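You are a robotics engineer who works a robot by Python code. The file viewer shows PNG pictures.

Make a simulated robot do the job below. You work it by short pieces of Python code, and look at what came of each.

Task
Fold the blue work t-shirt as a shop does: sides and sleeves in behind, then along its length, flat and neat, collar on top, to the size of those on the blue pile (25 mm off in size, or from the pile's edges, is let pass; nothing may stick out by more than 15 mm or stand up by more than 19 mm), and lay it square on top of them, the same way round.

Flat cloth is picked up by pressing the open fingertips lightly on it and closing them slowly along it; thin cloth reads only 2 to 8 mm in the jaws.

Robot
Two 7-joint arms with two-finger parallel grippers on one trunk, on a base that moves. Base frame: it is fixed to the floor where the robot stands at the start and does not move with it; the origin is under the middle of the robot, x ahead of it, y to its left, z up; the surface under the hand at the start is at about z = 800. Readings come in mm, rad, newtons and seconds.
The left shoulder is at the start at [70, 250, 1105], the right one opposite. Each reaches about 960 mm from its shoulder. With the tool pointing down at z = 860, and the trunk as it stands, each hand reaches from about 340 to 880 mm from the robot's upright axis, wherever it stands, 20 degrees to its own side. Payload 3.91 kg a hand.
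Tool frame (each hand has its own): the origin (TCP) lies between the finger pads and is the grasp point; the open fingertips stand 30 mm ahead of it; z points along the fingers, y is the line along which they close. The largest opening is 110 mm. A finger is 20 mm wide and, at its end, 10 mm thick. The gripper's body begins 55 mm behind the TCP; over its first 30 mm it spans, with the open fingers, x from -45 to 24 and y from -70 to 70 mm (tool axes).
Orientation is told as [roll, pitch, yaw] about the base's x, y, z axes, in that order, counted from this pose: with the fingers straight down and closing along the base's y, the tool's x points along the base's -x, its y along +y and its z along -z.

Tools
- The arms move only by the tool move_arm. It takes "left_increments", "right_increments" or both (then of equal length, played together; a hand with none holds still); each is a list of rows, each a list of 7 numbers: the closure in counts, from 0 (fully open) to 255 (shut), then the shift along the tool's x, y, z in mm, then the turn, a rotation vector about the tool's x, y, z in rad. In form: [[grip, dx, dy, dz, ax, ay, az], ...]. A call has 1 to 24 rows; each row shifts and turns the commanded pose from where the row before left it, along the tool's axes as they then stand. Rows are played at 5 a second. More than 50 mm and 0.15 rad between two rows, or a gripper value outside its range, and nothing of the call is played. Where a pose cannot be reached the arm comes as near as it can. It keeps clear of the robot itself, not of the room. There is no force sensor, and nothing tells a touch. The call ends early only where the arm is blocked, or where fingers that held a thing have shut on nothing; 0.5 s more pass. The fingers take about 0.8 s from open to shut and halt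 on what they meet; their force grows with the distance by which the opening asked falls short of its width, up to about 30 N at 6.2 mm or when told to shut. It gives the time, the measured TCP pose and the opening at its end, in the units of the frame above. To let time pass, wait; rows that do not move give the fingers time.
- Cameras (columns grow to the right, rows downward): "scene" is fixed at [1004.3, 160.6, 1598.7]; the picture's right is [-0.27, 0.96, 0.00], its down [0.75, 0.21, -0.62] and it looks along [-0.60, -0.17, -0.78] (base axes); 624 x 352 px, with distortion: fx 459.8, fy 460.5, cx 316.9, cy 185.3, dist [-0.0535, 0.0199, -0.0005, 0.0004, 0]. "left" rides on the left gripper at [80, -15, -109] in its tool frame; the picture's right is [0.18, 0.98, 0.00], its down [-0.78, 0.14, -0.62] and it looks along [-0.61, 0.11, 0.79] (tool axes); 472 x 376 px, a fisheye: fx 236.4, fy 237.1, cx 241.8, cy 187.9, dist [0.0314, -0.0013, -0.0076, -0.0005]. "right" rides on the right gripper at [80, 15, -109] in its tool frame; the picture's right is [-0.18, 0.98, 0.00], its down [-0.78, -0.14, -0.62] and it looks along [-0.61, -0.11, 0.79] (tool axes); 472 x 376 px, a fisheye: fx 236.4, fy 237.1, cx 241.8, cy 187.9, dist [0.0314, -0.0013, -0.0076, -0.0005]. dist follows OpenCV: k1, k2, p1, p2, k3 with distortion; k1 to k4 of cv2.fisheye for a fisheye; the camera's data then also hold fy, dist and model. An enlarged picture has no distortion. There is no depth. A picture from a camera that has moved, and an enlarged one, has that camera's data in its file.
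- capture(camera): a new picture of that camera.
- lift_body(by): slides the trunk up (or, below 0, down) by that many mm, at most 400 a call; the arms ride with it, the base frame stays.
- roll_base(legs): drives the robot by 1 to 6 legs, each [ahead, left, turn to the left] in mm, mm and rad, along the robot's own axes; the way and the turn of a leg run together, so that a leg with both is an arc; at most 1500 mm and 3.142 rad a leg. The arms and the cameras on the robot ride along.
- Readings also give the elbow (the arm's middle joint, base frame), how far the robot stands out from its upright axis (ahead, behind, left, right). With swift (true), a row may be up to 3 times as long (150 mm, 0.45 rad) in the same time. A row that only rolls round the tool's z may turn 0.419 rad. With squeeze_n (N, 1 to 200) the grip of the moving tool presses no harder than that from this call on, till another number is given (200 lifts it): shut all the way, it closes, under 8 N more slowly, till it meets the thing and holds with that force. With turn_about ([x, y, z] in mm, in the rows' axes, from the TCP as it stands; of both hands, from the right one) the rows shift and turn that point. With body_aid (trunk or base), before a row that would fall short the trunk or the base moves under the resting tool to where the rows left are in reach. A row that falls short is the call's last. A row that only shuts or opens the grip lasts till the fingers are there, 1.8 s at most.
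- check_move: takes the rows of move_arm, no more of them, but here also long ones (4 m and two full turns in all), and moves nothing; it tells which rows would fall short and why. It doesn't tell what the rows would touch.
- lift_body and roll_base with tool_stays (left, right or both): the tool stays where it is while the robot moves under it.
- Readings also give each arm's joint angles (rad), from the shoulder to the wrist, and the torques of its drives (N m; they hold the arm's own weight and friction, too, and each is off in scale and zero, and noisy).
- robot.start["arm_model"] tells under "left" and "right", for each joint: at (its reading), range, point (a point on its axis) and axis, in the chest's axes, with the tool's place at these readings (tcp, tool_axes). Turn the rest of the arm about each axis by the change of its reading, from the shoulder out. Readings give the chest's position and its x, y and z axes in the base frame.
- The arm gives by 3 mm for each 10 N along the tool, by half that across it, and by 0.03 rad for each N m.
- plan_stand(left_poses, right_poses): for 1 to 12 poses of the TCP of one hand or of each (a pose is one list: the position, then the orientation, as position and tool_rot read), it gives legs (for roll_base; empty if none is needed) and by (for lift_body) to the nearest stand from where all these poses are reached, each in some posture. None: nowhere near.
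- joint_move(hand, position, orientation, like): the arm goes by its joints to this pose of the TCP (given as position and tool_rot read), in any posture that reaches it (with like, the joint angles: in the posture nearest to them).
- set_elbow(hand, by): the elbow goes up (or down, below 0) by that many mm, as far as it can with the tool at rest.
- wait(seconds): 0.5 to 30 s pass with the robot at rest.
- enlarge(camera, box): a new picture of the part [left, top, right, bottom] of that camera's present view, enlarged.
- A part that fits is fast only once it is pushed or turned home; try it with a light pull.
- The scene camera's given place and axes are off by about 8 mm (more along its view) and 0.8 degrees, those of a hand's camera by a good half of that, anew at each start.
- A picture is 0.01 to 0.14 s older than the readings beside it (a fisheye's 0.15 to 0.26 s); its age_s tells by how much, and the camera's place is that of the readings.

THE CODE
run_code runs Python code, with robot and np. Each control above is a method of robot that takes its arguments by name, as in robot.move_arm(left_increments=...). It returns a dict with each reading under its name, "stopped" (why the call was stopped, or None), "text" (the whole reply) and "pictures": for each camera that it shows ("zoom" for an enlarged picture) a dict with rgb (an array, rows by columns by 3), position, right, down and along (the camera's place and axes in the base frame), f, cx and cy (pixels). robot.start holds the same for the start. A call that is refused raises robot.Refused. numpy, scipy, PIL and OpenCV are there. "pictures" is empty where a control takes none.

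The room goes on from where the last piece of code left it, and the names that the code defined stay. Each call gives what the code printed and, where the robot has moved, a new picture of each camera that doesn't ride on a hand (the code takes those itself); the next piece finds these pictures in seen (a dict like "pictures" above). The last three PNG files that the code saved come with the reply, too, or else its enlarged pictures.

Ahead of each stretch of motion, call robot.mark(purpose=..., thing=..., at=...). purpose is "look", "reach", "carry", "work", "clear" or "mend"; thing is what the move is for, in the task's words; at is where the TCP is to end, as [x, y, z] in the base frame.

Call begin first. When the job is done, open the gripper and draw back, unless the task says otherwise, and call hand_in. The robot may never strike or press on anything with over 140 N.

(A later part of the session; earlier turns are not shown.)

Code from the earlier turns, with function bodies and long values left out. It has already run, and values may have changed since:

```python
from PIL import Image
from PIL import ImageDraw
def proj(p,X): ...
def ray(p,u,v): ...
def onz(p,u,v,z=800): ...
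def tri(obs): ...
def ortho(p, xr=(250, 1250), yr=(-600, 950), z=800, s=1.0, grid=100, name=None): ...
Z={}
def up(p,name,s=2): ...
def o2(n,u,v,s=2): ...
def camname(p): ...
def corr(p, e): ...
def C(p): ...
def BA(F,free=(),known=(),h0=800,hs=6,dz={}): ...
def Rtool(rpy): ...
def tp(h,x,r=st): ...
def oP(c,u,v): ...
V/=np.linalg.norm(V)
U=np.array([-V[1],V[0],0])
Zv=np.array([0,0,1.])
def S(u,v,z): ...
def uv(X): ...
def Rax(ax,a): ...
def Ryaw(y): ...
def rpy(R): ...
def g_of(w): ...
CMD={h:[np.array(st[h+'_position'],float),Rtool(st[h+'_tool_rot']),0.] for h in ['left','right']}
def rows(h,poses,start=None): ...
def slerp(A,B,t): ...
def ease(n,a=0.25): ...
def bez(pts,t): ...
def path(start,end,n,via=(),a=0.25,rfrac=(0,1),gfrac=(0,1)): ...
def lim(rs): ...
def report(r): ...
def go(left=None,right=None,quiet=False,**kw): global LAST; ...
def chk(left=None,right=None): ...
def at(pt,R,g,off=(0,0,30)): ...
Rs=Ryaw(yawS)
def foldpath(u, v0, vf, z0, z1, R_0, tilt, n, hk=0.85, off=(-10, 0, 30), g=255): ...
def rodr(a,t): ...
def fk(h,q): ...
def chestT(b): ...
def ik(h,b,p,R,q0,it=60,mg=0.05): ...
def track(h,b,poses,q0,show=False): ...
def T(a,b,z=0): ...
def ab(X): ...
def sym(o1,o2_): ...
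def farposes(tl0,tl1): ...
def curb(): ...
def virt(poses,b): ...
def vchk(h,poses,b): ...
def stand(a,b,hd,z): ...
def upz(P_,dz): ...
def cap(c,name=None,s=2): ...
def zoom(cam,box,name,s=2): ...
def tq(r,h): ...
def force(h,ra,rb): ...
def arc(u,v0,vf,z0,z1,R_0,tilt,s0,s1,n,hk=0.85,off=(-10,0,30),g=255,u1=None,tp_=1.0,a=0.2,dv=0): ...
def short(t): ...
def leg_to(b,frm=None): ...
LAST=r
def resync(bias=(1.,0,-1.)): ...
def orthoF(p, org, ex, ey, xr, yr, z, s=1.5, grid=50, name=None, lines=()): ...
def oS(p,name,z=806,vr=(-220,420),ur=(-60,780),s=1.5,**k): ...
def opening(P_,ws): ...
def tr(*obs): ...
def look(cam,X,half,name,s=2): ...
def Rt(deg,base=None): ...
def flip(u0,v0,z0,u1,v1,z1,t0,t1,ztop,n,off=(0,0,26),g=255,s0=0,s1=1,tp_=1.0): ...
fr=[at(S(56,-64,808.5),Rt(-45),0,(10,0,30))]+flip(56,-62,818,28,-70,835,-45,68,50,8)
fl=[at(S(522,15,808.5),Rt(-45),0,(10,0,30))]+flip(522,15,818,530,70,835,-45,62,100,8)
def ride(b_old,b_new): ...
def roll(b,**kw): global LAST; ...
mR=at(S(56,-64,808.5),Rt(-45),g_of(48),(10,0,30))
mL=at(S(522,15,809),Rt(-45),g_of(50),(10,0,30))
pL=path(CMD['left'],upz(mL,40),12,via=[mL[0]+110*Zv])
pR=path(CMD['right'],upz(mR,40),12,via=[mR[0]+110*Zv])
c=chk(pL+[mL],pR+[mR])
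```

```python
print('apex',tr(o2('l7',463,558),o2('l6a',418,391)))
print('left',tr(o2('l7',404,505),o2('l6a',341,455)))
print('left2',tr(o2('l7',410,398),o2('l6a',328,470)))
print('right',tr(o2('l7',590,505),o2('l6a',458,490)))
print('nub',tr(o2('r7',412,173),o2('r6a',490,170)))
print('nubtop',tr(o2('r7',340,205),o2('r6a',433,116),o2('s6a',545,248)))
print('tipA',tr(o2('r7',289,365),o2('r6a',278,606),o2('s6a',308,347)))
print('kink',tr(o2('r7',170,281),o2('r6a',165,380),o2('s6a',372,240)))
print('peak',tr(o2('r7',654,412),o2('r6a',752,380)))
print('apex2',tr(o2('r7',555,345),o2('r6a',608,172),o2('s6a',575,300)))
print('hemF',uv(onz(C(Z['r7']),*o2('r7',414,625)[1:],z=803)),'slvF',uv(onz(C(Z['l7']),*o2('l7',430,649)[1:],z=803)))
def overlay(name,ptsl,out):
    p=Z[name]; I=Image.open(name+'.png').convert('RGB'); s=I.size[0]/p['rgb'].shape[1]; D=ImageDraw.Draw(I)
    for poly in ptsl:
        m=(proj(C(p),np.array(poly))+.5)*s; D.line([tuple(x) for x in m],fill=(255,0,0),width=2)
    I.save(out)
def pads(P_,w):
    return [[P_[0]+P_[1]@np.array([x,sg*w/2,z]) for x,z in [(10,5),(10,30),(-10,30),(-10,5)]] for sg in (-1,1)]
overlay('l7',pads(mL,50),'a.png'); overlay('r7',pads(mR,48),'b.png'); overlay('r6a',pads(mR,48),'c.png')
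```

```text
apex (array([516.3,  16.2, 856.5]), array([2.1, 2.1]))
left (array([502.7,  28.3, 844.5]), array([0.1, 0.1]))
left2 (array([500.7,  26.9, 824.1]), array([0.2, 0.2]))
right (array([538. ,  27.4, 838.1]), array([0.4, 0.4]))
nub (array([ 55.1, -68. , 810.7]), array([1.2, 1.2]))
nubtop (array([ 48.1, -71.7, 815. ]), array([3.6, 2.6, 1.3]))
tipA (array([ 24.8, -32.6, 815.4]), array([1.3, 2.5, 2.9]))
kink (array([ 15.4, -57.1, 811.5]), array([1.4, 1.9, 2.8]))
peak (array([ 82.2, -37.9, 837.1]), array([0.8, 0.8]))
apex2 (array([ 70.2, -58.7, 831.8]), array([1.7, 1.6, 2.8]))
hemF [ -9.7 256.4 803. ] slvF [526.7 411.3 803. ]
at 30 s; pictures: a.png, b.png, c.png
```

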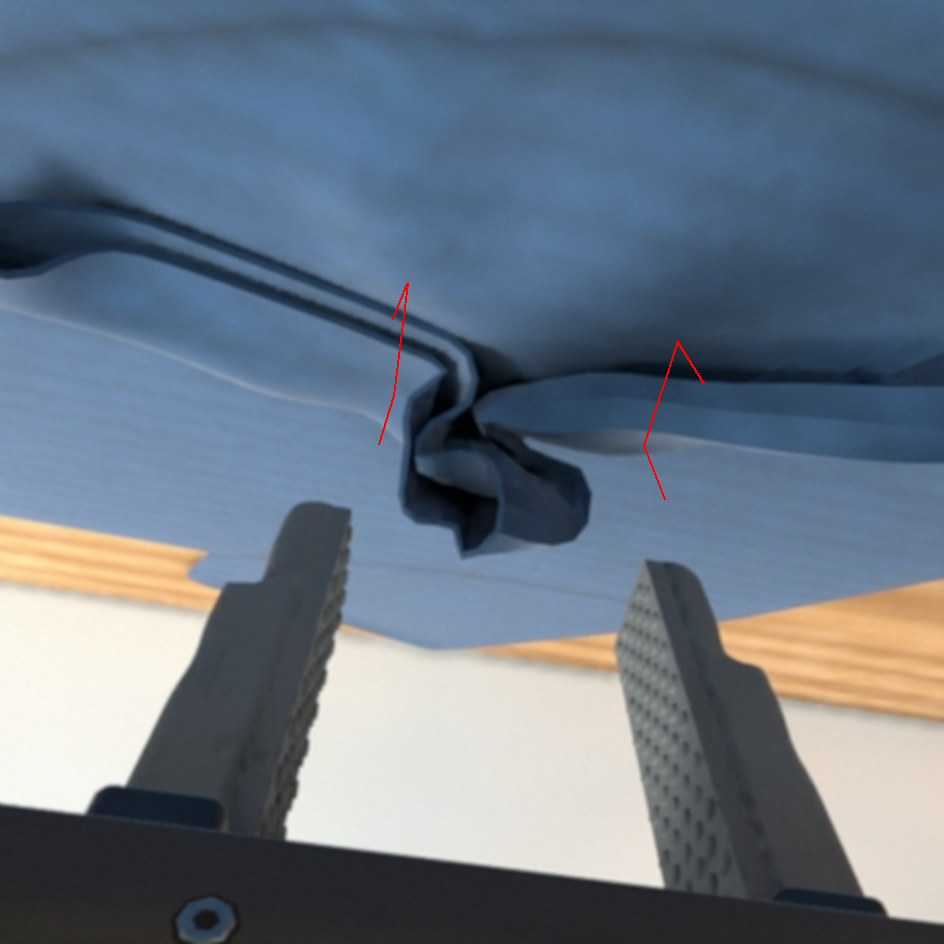

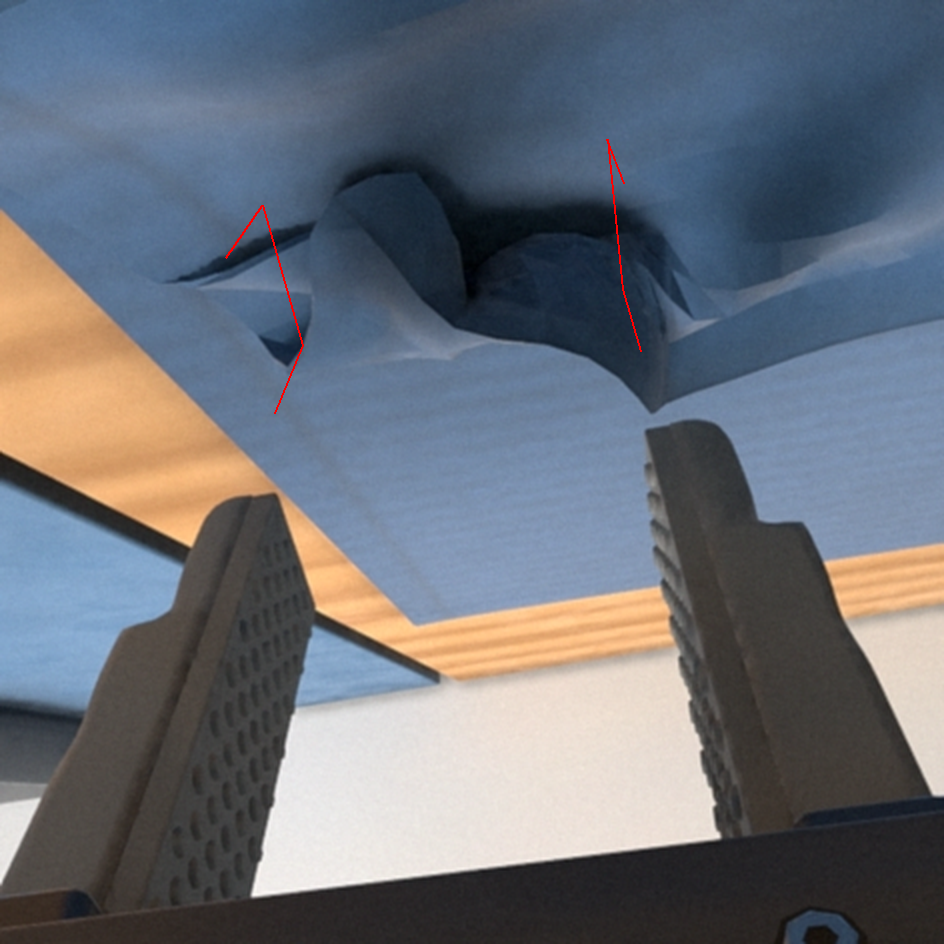

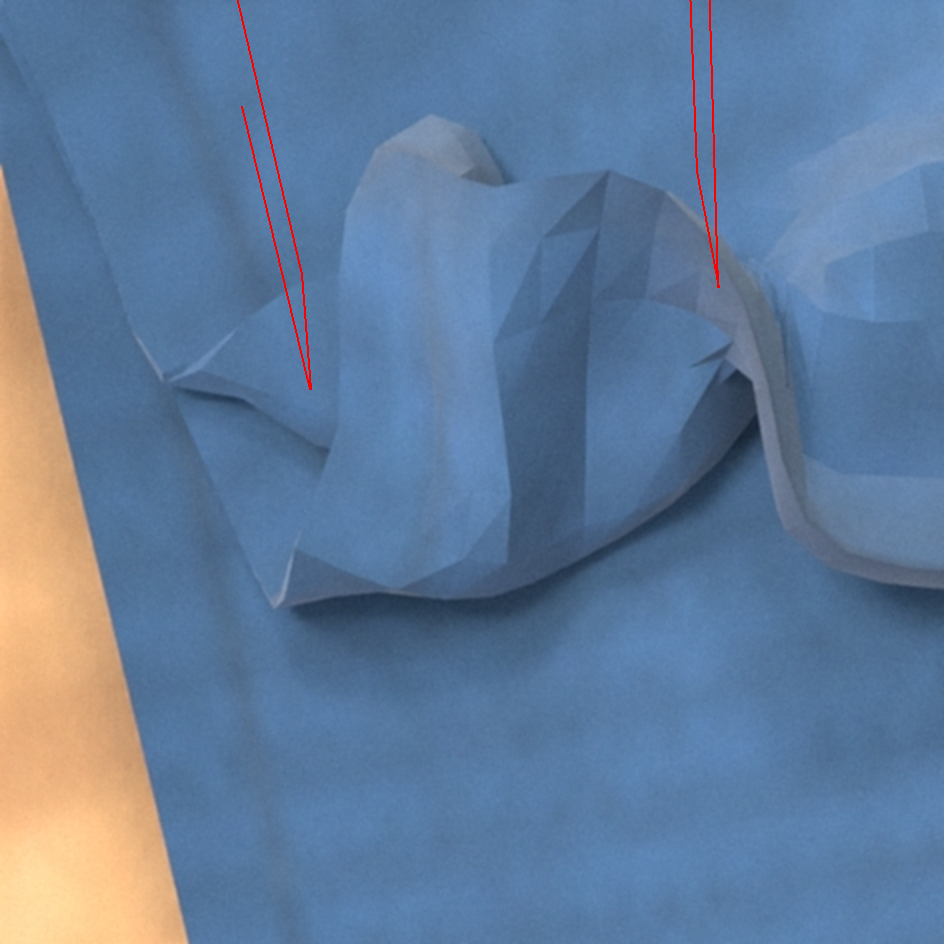

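```python
mR=at(S(51,-66,808.5),Rt(-45),g_of(36),(10,0,30)); mL=at(S(520,24,832),Rt(-45),g_of(50),(10,0,30))
def back(P_,d): return (P_[0]-d*P_[1][:,2],P_[1],P_[2])
for h in CMD: CMD[h][0]=CMD[h][0]+np.array([0,-1.5,0.5])
pR=path(CMD['right'],mR,6,via=[back(mR,22)[0]],gfrac=(0,.4)); pL=path(CMD['left'],mL,6,via=[back(mL,10)[0]])
go(pL,pR)
zoom('left',[170,80,320,220],'l8'); zoom('right',[170,80,320,220],'r8'); look('scene',S(50,-60,815),40,'s8');
```

```text
left pos [777.2 142.8 860.5] err [0.6 0.3 0.2] roterr(mrad) [-0.7  5.8  2.6] grip 50.4 elbow [645.9, 527.9, 1121.0]
    q [1.747, 1.213, -2.157, 2.405, 0.456, -1.197, 1.669] tq [16.25, -1.47, 8.34, 0.91, -0.47, -0.2, -0.18]
right pos [ 568.3 -287.2  836.3] err [ 0.4 -0.1 -0.5] roterr(mrad) [ 1.7  1.  -2.8] grip 35.6 elbow [323.1, -572.9, 1118.0]
    q [1.655, 0.778, -2.157, 2.421, -2.772, 1.29, -1.3] tq [13.4, -1.23, 5.05, 3.4, -0.56, 0.14, 0.09]
clock 32.0 stopped None base [191.5, 50.8, -0.404] chest [196.7, 48.2, 1104.0]
at 32 s; pictures: scene, l8.png, r8.png, s8.png
```

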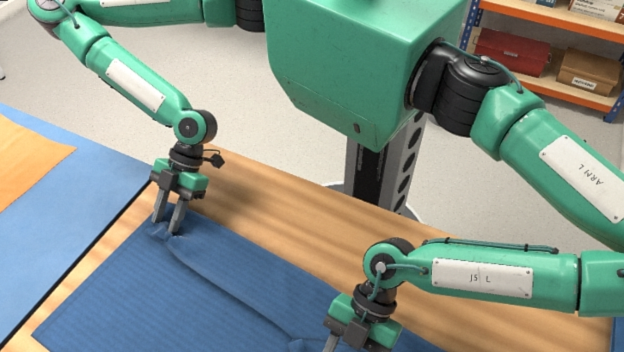

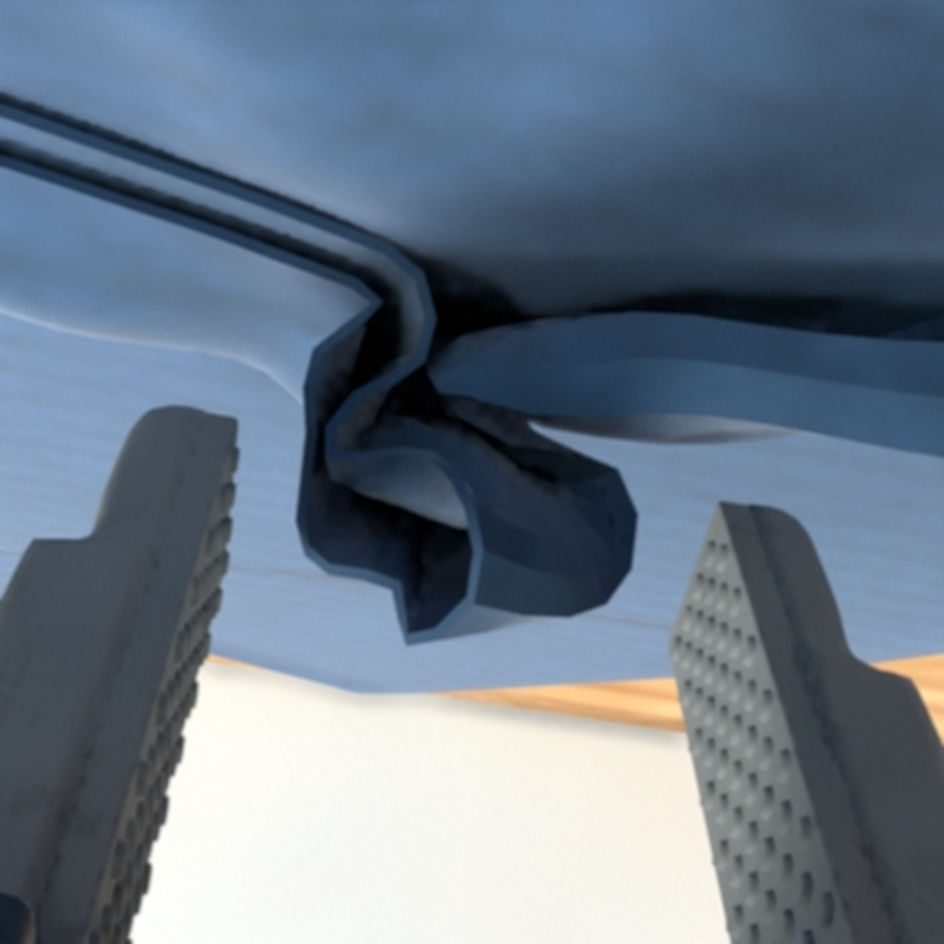

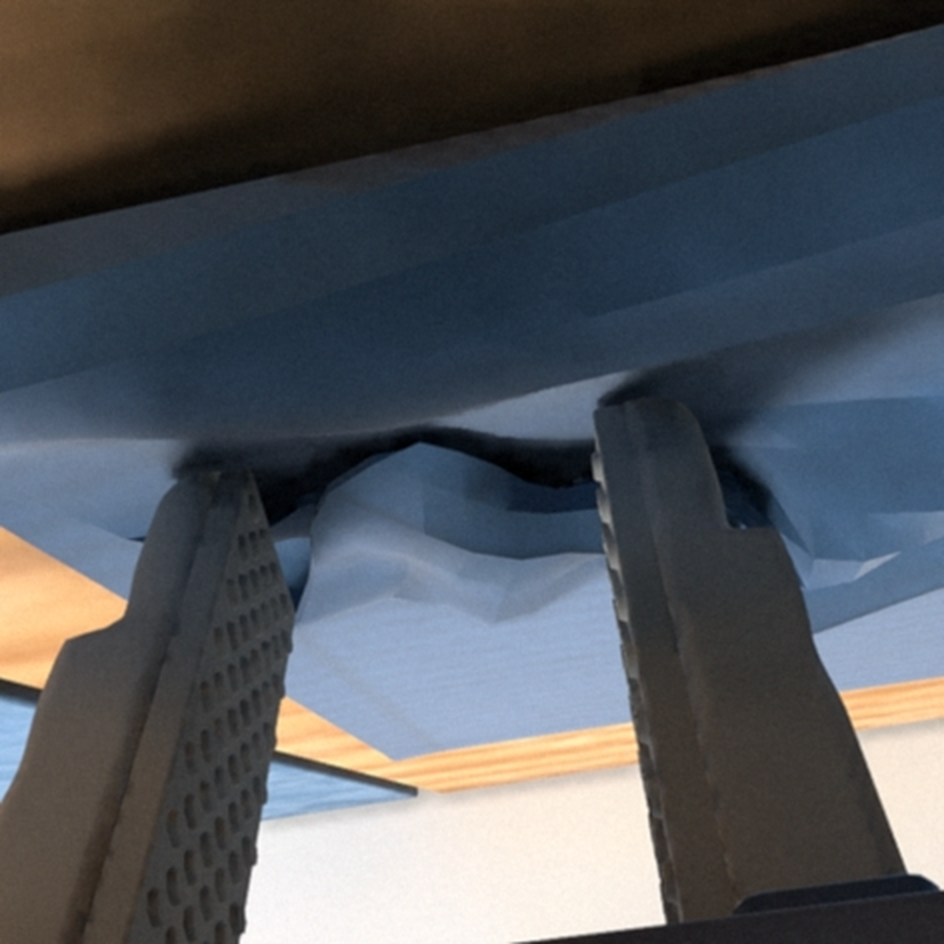

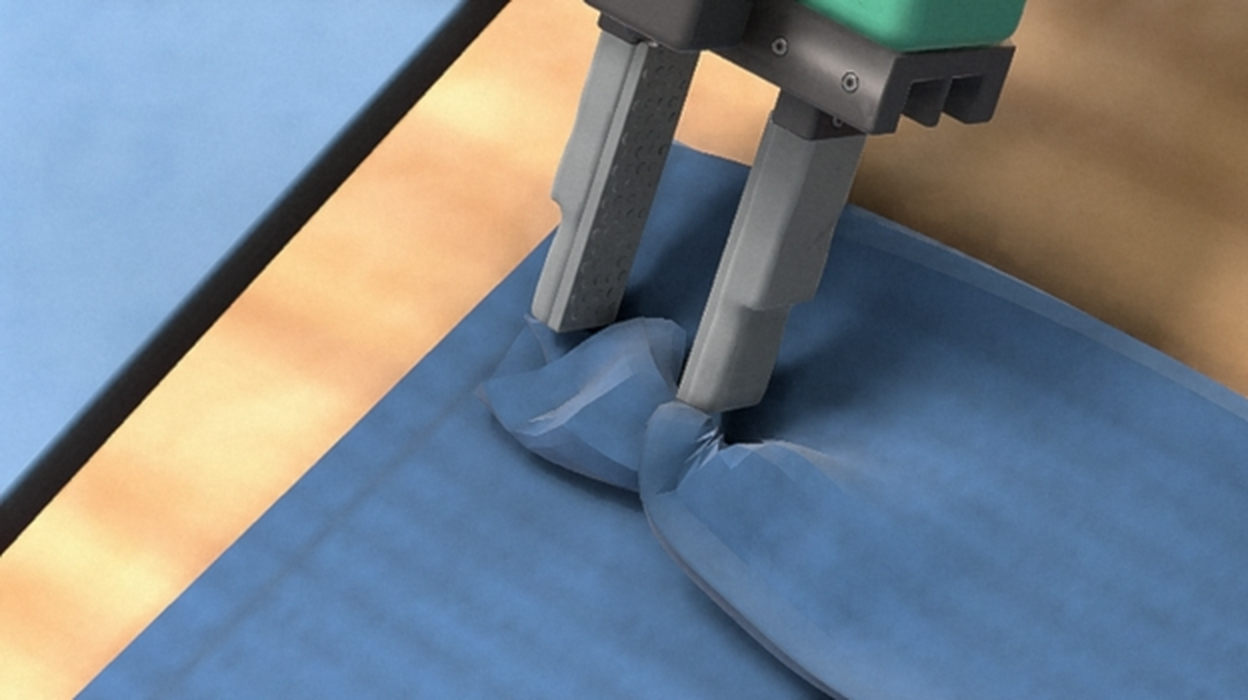

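```python
n=7; pl=[];pr=[]
for i in range(1,n+1):
    s=i/n; f=min(1,2*s)
    pl.append((mL[0]+f*(3*V+1*Zv),mL[1],g_of(50*(1-s)))); pr.append((mR[0]+f*(6*V+1.0*Zv),mR[1],g_of(36*(1-s))))
pl.append(pl[-1]); pr.append(pr[-1])
r=go(pl,pr)
zoom('left',[170,80,320,220],'l9'); zoom('right',[170,80,320,220],'r9'); look('scene',S(50,-60,815),40,'s9');
```

```text
left pos [780.2 141.3 861.9] err [ 0.7 -0.4  0.6] roterr(mrad) [0.5 7.5 1.3] grip 3.1 elbow [647.0, 525.9, 1120.9]
    q [1.749, 1.21, -2.15, 2.396, 0.468, -1.197, 1.662] tq [16.75, -1.61, 8.8, 1.1, -0.38, -0.3, -0.13]
right pos [ 574.5 -288.2  838.2] err [0.8 0.4 0.4] roterr(mrad) [ 0.8  8.5 -1.7] grip 3.1 elbow [324.9, -571.9, 1120.8]
    q [1.665, 0.773, -2.149, 2.405, -2.745, 1.276, -1.314] tq [13.92, -0.63, 4.92, 2.93, -0.45, 0.09, 0.13]
clock 35.1 stopped None base [191.5, 50.8, -0.404] chest [196.7, 48.3, 1104.0]
at 38 s; pictures: scene, l9.png, r9.png, s9.png
```

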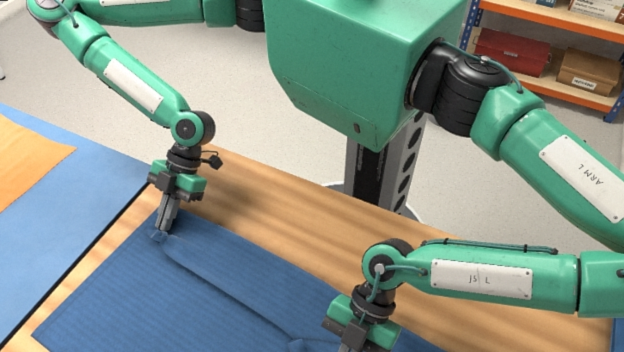

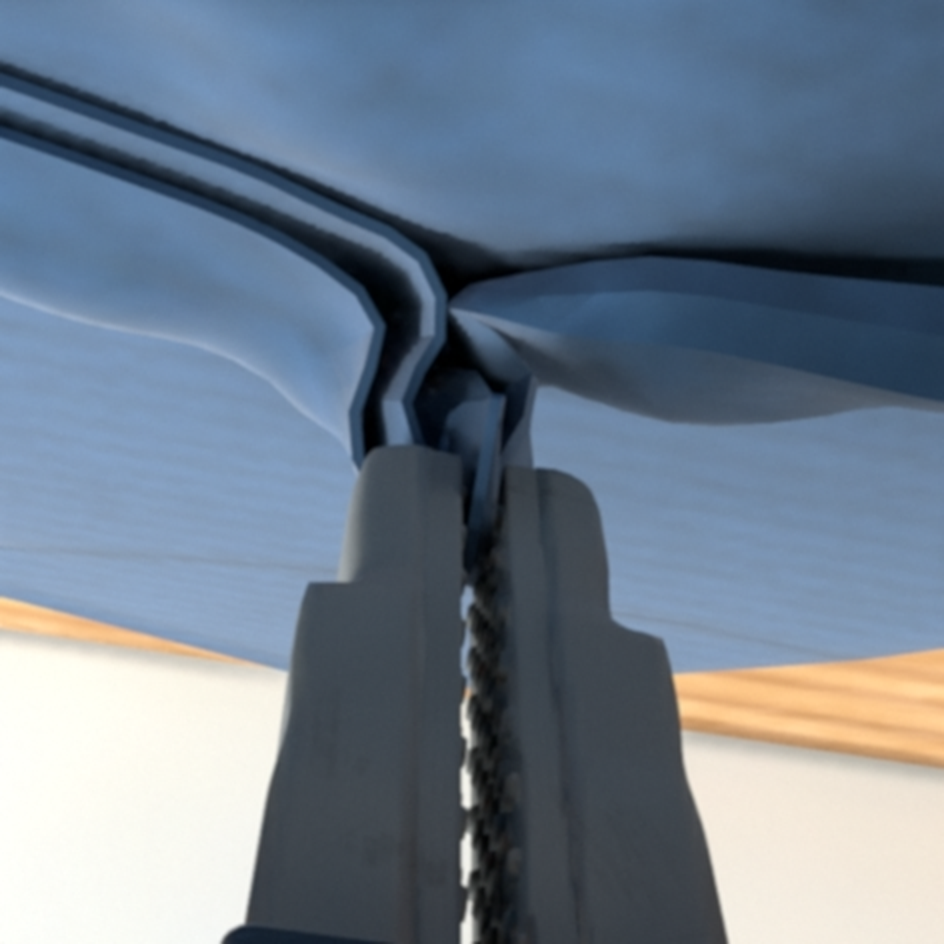

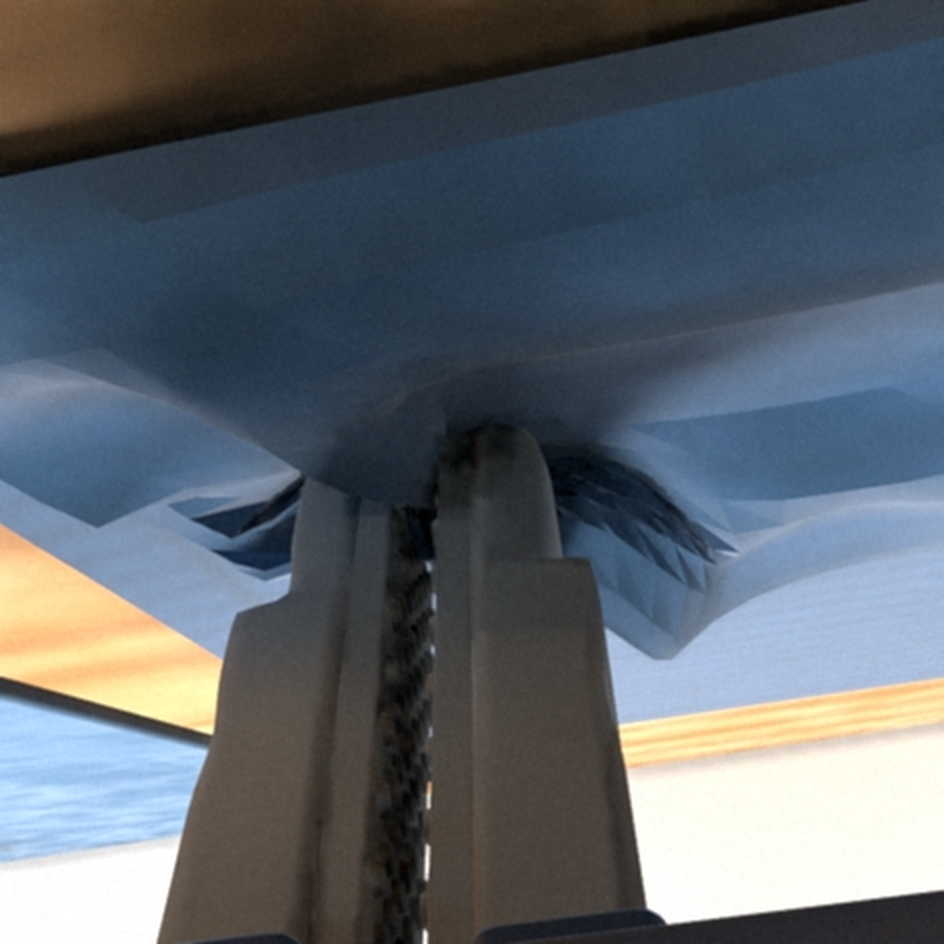

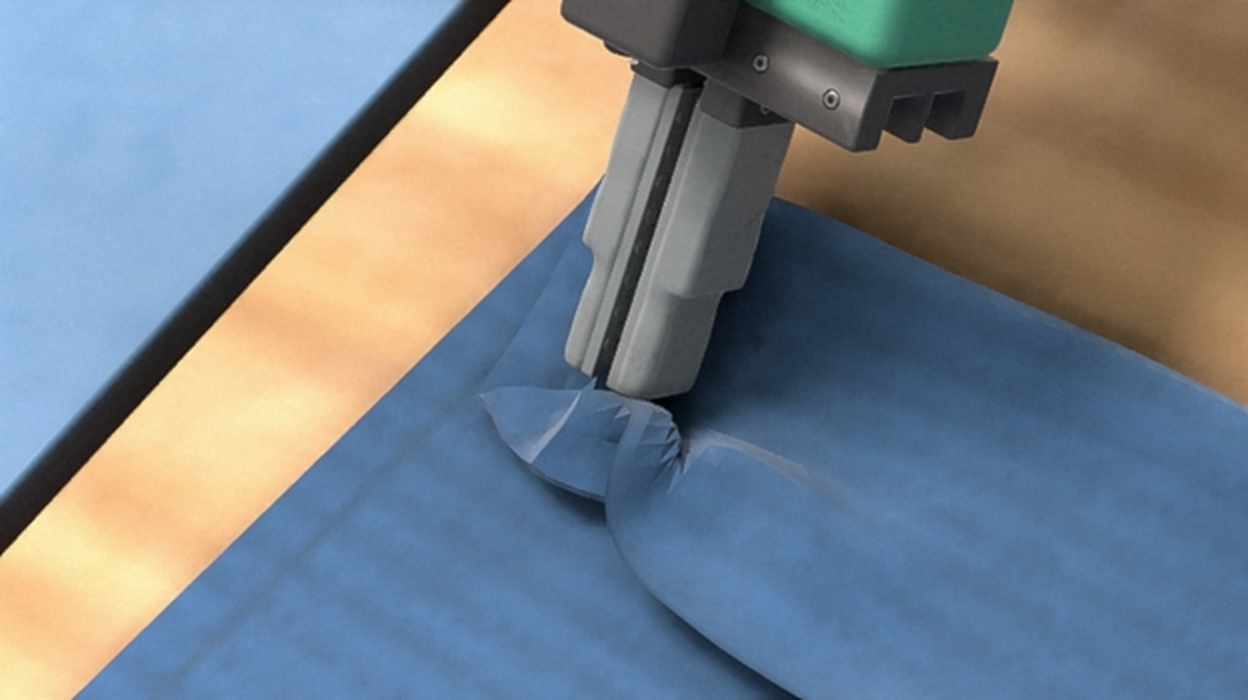

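```python
TIP=(0,0,26)
def tipof(h,off=TIP): return CMD[h][0]+CMD[h][1]@np.array(off,float)
def tiltof(h): z=CMD[h][1][:,2]; return np.degrees(np.arctan2(-z@V,-z[2]))
def tpath(h,p1,R1,n,via=(),off=TIP,g=None,a=0.25,rfrac=(0,1),gfrac=(0,1),start=None):
    s=start or CMD[h]; g=s[2] if g is None else g
    ps=path((s[0]+s[1]@np.array(off,float),s[1],s[2]),(p1,R1,g),n,via=via,a=a,rfrac=rfrac,gfrac=gfrac)
    return [at(p,R,gg,off) for p,R,gg in ps]
print(uv(tipof('left')),uv(tipof('right')))
pR=tpath('right',S(30,-88,868),Rt(0),8,via=[S(45,-62,850)]); pL=tpath('left',S(526,-25,945),Rt(0),8,via=[S(522,25,900)])
print(lim(rows('left',pL)),lim(rows('right',pR)))
c=chk(pL,pR)
if 'every row' in c['text']:
    go(pL,pR)
    zoom('left',[110,30,380,250],'l10'); zoom('right',[150,50,330,230],'r10'); look('scene',S(50,-70,835),60,'s10');
```

```text
[520.   31.2 842.9] [ 51.  -55.8 819.4]
(np.float64(19.0), np.float64(0.119)) (np.float64(10.6), np.float64(0.119))
every row is in reach
left pos [744.7 156.7 971.8] err [ 0.2 -0.6  0.8] roterr(mrad) [-4.3  3.2 -0.2] grip 3.1 elbow [645.9, 516.0, 1186.0]
    q [2.091, 1.152, -2.002, 2.157, 1.77, -1.496, 1.1] tq [18.66, -5.24, 10.58, -2.2, 0.14, -0.23, -0.1]
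right pos [ 555.8 -304.5  894.4] err [0.9 0.8 0.4] roterr(mrad) [3.7 2.1 0.7] grip 3.1 elbow [314.0, -563.9, 1202.0]
    q [1.932, 0.766, -2.051, 2.138, -1.463, 1.244, -1.997] tq [15.1, -3.43, 6.06, -1.11, -0.05, 0.15, 0.11]
clock 42.2 stopped None base [191.5, 50.8, -0.404] chest [197.0, 48.2, 1103.6]
at 43 s; pictures: scene, l10.png, r10.png, s10.png
```

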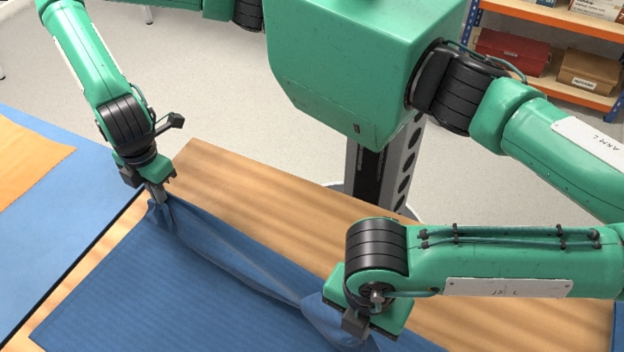

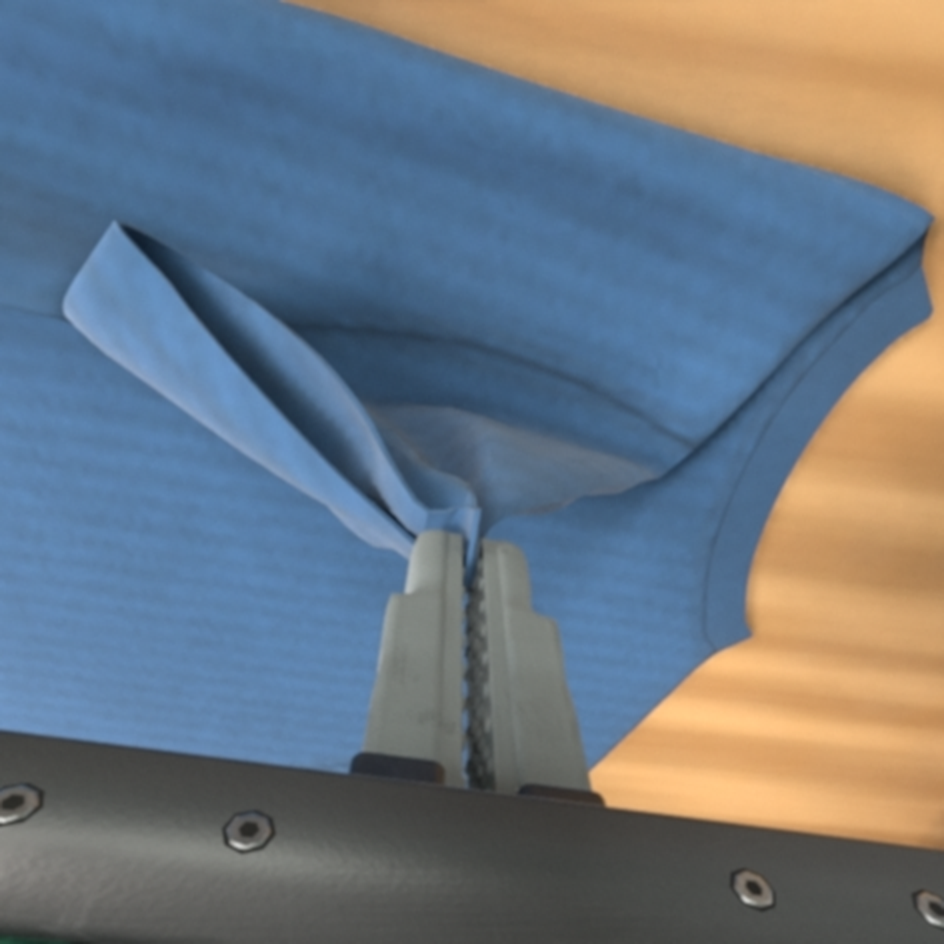

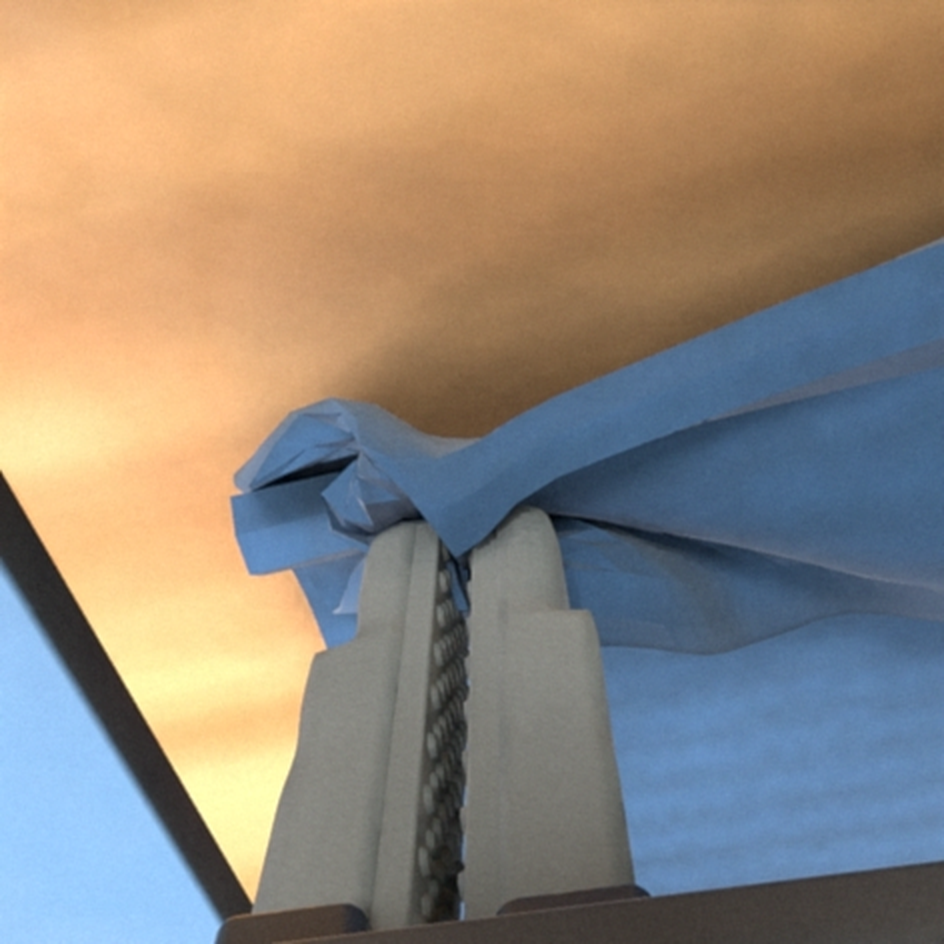

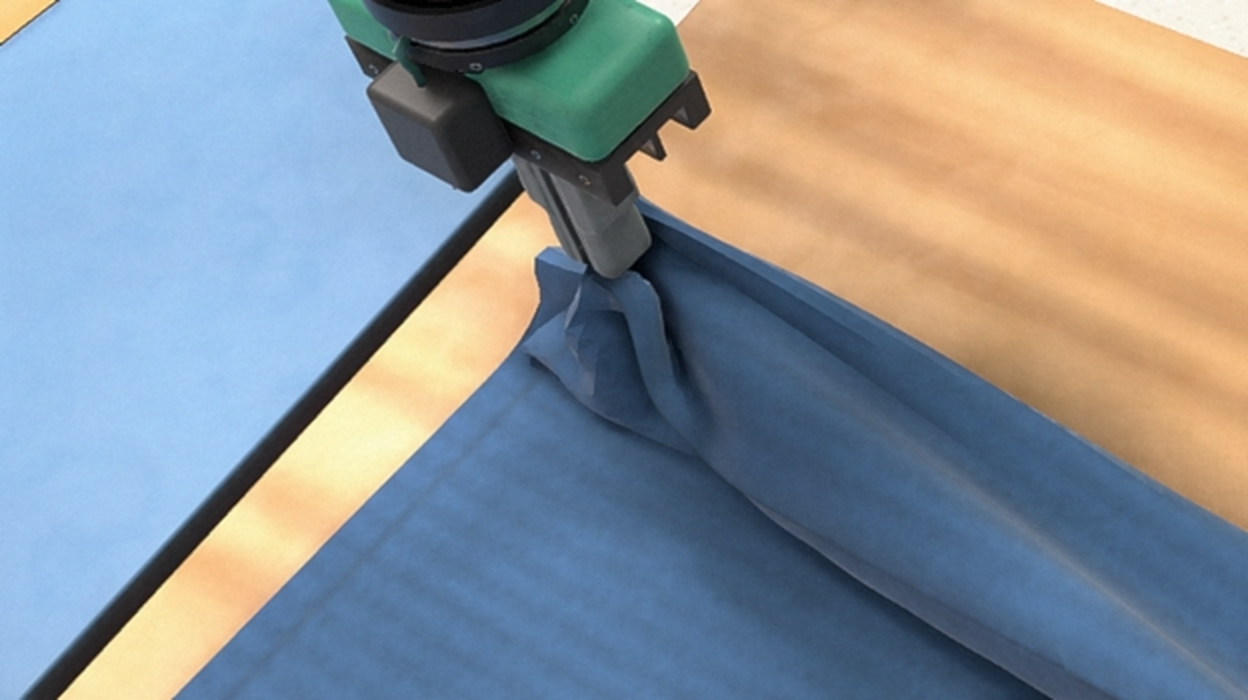

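```python
robot.mark(purpose='mend',thing='turned-back hem corner of the blue t-shirt',at=[float(x) for x in S(48,-80,840)])
pR=tpath('right',S(48,-68,822),Rt(-45),8,via=[S(42,-70,850)])
e=pR[-1]; pR+=opening(e,[18,34]); pR+=path(pR[-1],(e[0]+22*Zv-10*V,e[1],g_of(44)),4)
go(None,pR)
zoom('right',[160,60,330,230],'r11'); look('scene',S(50,-60,815),45,'s11');
```

```text
left pos [745.  156.4 971.6] err [ 0.5 -0.9  0.6] roterr(mrad) [-2.9  0.8 -0.3] grip 3.1 elbow [646.1, 514.8, 1186.9]
    q [2.089, 1.15, -2.002, 2.157, 1.766, -1.492, 1.1] tq [19.22, -4.94, 10.44, -1.7, 0.12, -0.25, -0.12]
right pos [ 552.  -285.3  863.2] err [0.5 0.4 0.8] roterr(mrad) [ 0.8  8.5 -3.7] grip 45.1 elbow [315.0, -575.2, 1142.1]
    q [1.738, 0.796, -2.168, 2.491, -2.705, 1.312, -1.293] tq [12.99, -2.24, 4.69, 2.86, -0.59, 0.23, 0.16]
clock 46.1 stopped None base [191.5, 50.8, -0.404] chest [196.8, 48.2, 1104.4]
at 46 s; pictures: scene, r11.png, s11.png
```

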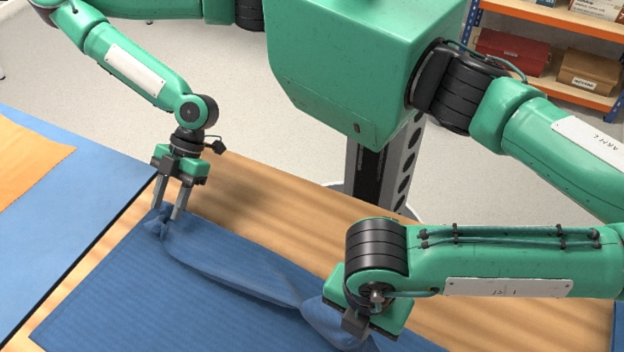

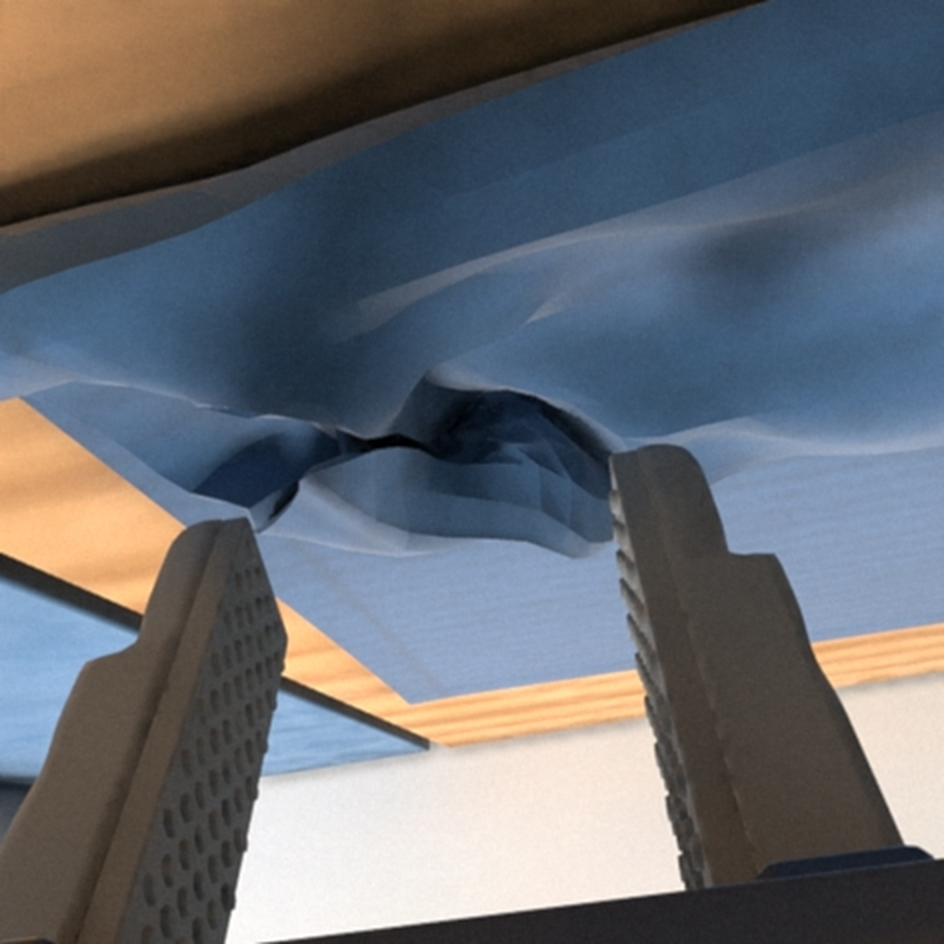

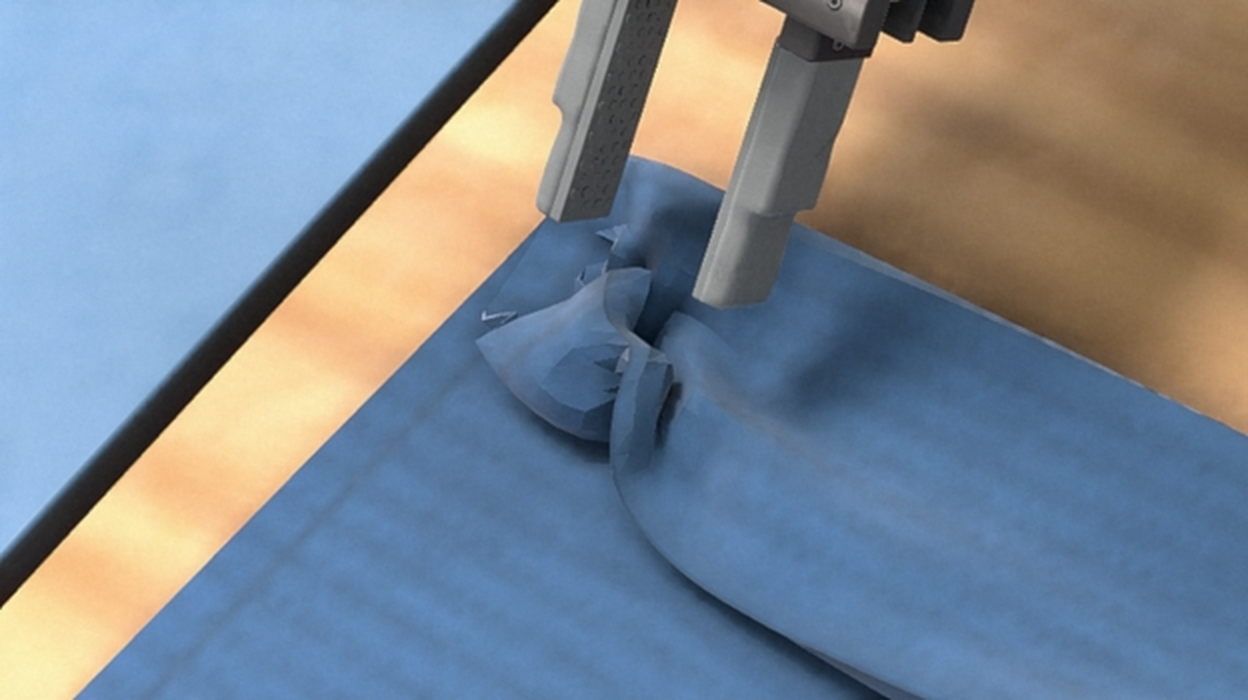

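```python
look('scene',S(45,-65,820),22,'s11b'); zoom('right',[195,115,285,175],'r11b')
def epi(n1,pt,n2,zs=(805,815,825,835,845)):
    p=C(Z[n1]); o=o2(n1,*pt); d=ray(p,o[1],o[2]); out=[]
    for z in zs:
        X=p['position']+d*(z-p['position'][2])/d[2]; print('  ',uv(X),(proj(C(Z[n2]),X)+.5)*2)
for pt in [(648,270),(606,318),(630,347),(476,343),(620,270)]:
    print(pt); epi('s11',pt,'r11')
```

```text
(648, 270)
   [ 28.7 -86.1 805. ] [239.  274.8]
   [ 35.8 -82.1 815. ] [309.3 353.1]
   [ 42.9 -78.2 825. ] [378.  429.8]
   [ 50.  -74.3 835. ] [445.3 504.9]
   [ 57.1 -70.3 845. ] [511.1 578.3]
(606, 318)
   [ 29.9 -68.  805. ] [287.8 338.5]
   [ 37.  -64.3 815. ] [349.6 407.2]
   [ 44.1 -60.6 825. ] [410.3 474.7]
   [ 51.2 -56.9 835. ] [470.1 541.2]
   [ 58.3 -53.2 845. ] [528.8 606.5]
(630, 347)
   [ 42.3 -64.2 805. ] [378.2 335.8]
   [ 49.2 -60.6 815. ] [437.3 403.6]
   [ 56.1 -56.9 825. ] [495.4 470.3]
   [ 63.1 -53.3 835. ] [552.6 536. ]
   [ 70.  -49.6 845. ] [608.8 600.6]
(476, 343)
   [  5.1 -43.5 805. ] [183.4 432. ]
   [ 12.5 -40.1 815. ] [238.3 489.4]
   [ 19.9 -36.7 825. ] [292.7 546.2]
   [ 27.3 -33.3 835. ] [346.5 602.4]
   [ 34.7 -29.9 845. ] [399.7 657.9]
(620, 270)
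   [ 22.  -82.1 805. ] [199.3 299.6]
   [ 29.2 -78.2 815. ] [268.3 375. ]
   [ 36.3 -74.3 825. ] [335.9 448.9]
   [ 43.5 -70.4 835. ] [402.1 521.3]
   [ 50.7 -66.5 845. ] [467.1 592.2]
at 46 s; pictures: s11b.png, r11b.png
```

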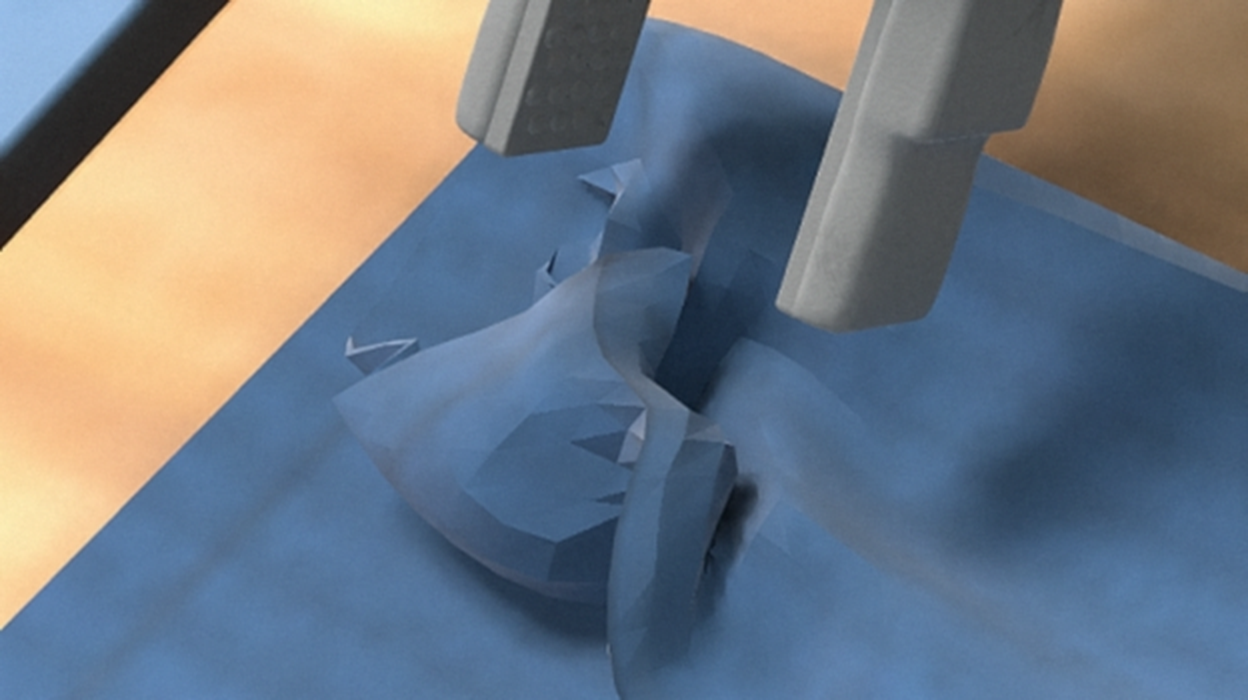

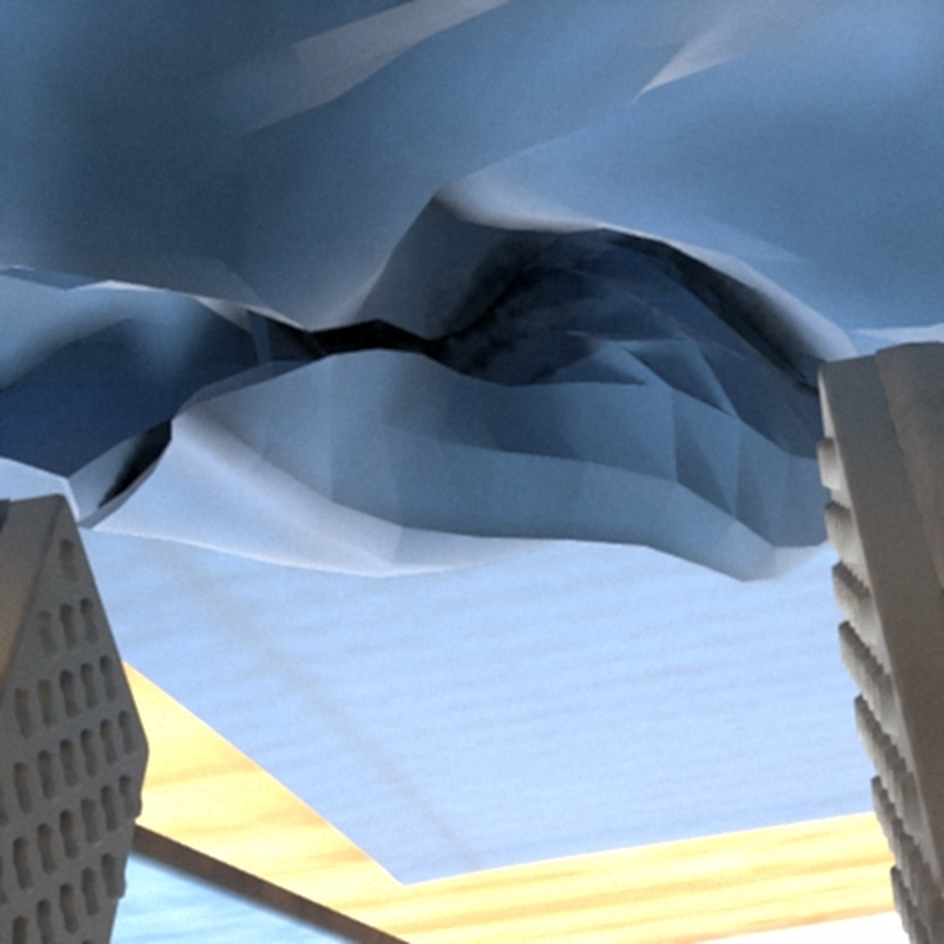

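```python
mR=at(S(49,-58,822.5),Rt(-45),g_of(58),(10,0,30))
pR=path(CMD['right'],mR,5,via=[mR[0]+14*Zv-6*V],gfrac=(0,.4))
pR+=[(mR[0]-3*U*i/8,mR[1],g_of(58*(1-i/8))) for i in range(1,9)]; pR.append(pR[-1])
go(None,pR)
zoom('right',[170,80,320,220],'r12'); look('scene',S(45,-60,820),30,'s12');
```

```text
left pos [745.  156.4 971.6] err [ 0.5 -0.9  0.6] roterr(mrad) [-2.9  0.8 -0.3] grip 3.1 elbow [646.1, 514.8, 1186.9]
    q [2.089, 1.15, -2.002, 2.157, 1.766, -1.492, 1.101] tq [19.23, -4.61, 10.37, -1.93, 0.12, -0.28, -0.14]
right pos [ 574.9 -294.2  851.2] err [ 0.6 -0.2  0.4] roterr(mrad) [-4.2  3.6 -6.2] grip 4.0 elbow [319.9, -573.0, 1137.1]
    q [1.717, 0.785, -2.164, 2.417, -2.717, 1.264, -1.316] tq [13.73, -1.46, 4.93, 2.86, -0.52, 0.17, 0.11]
clock 51.0 stopped None base [191.5, 50.8, -0.404] chest [196.9, 48.2, 1104.4]
at 51 s; pictures: scene, r12.png, s12.png
```

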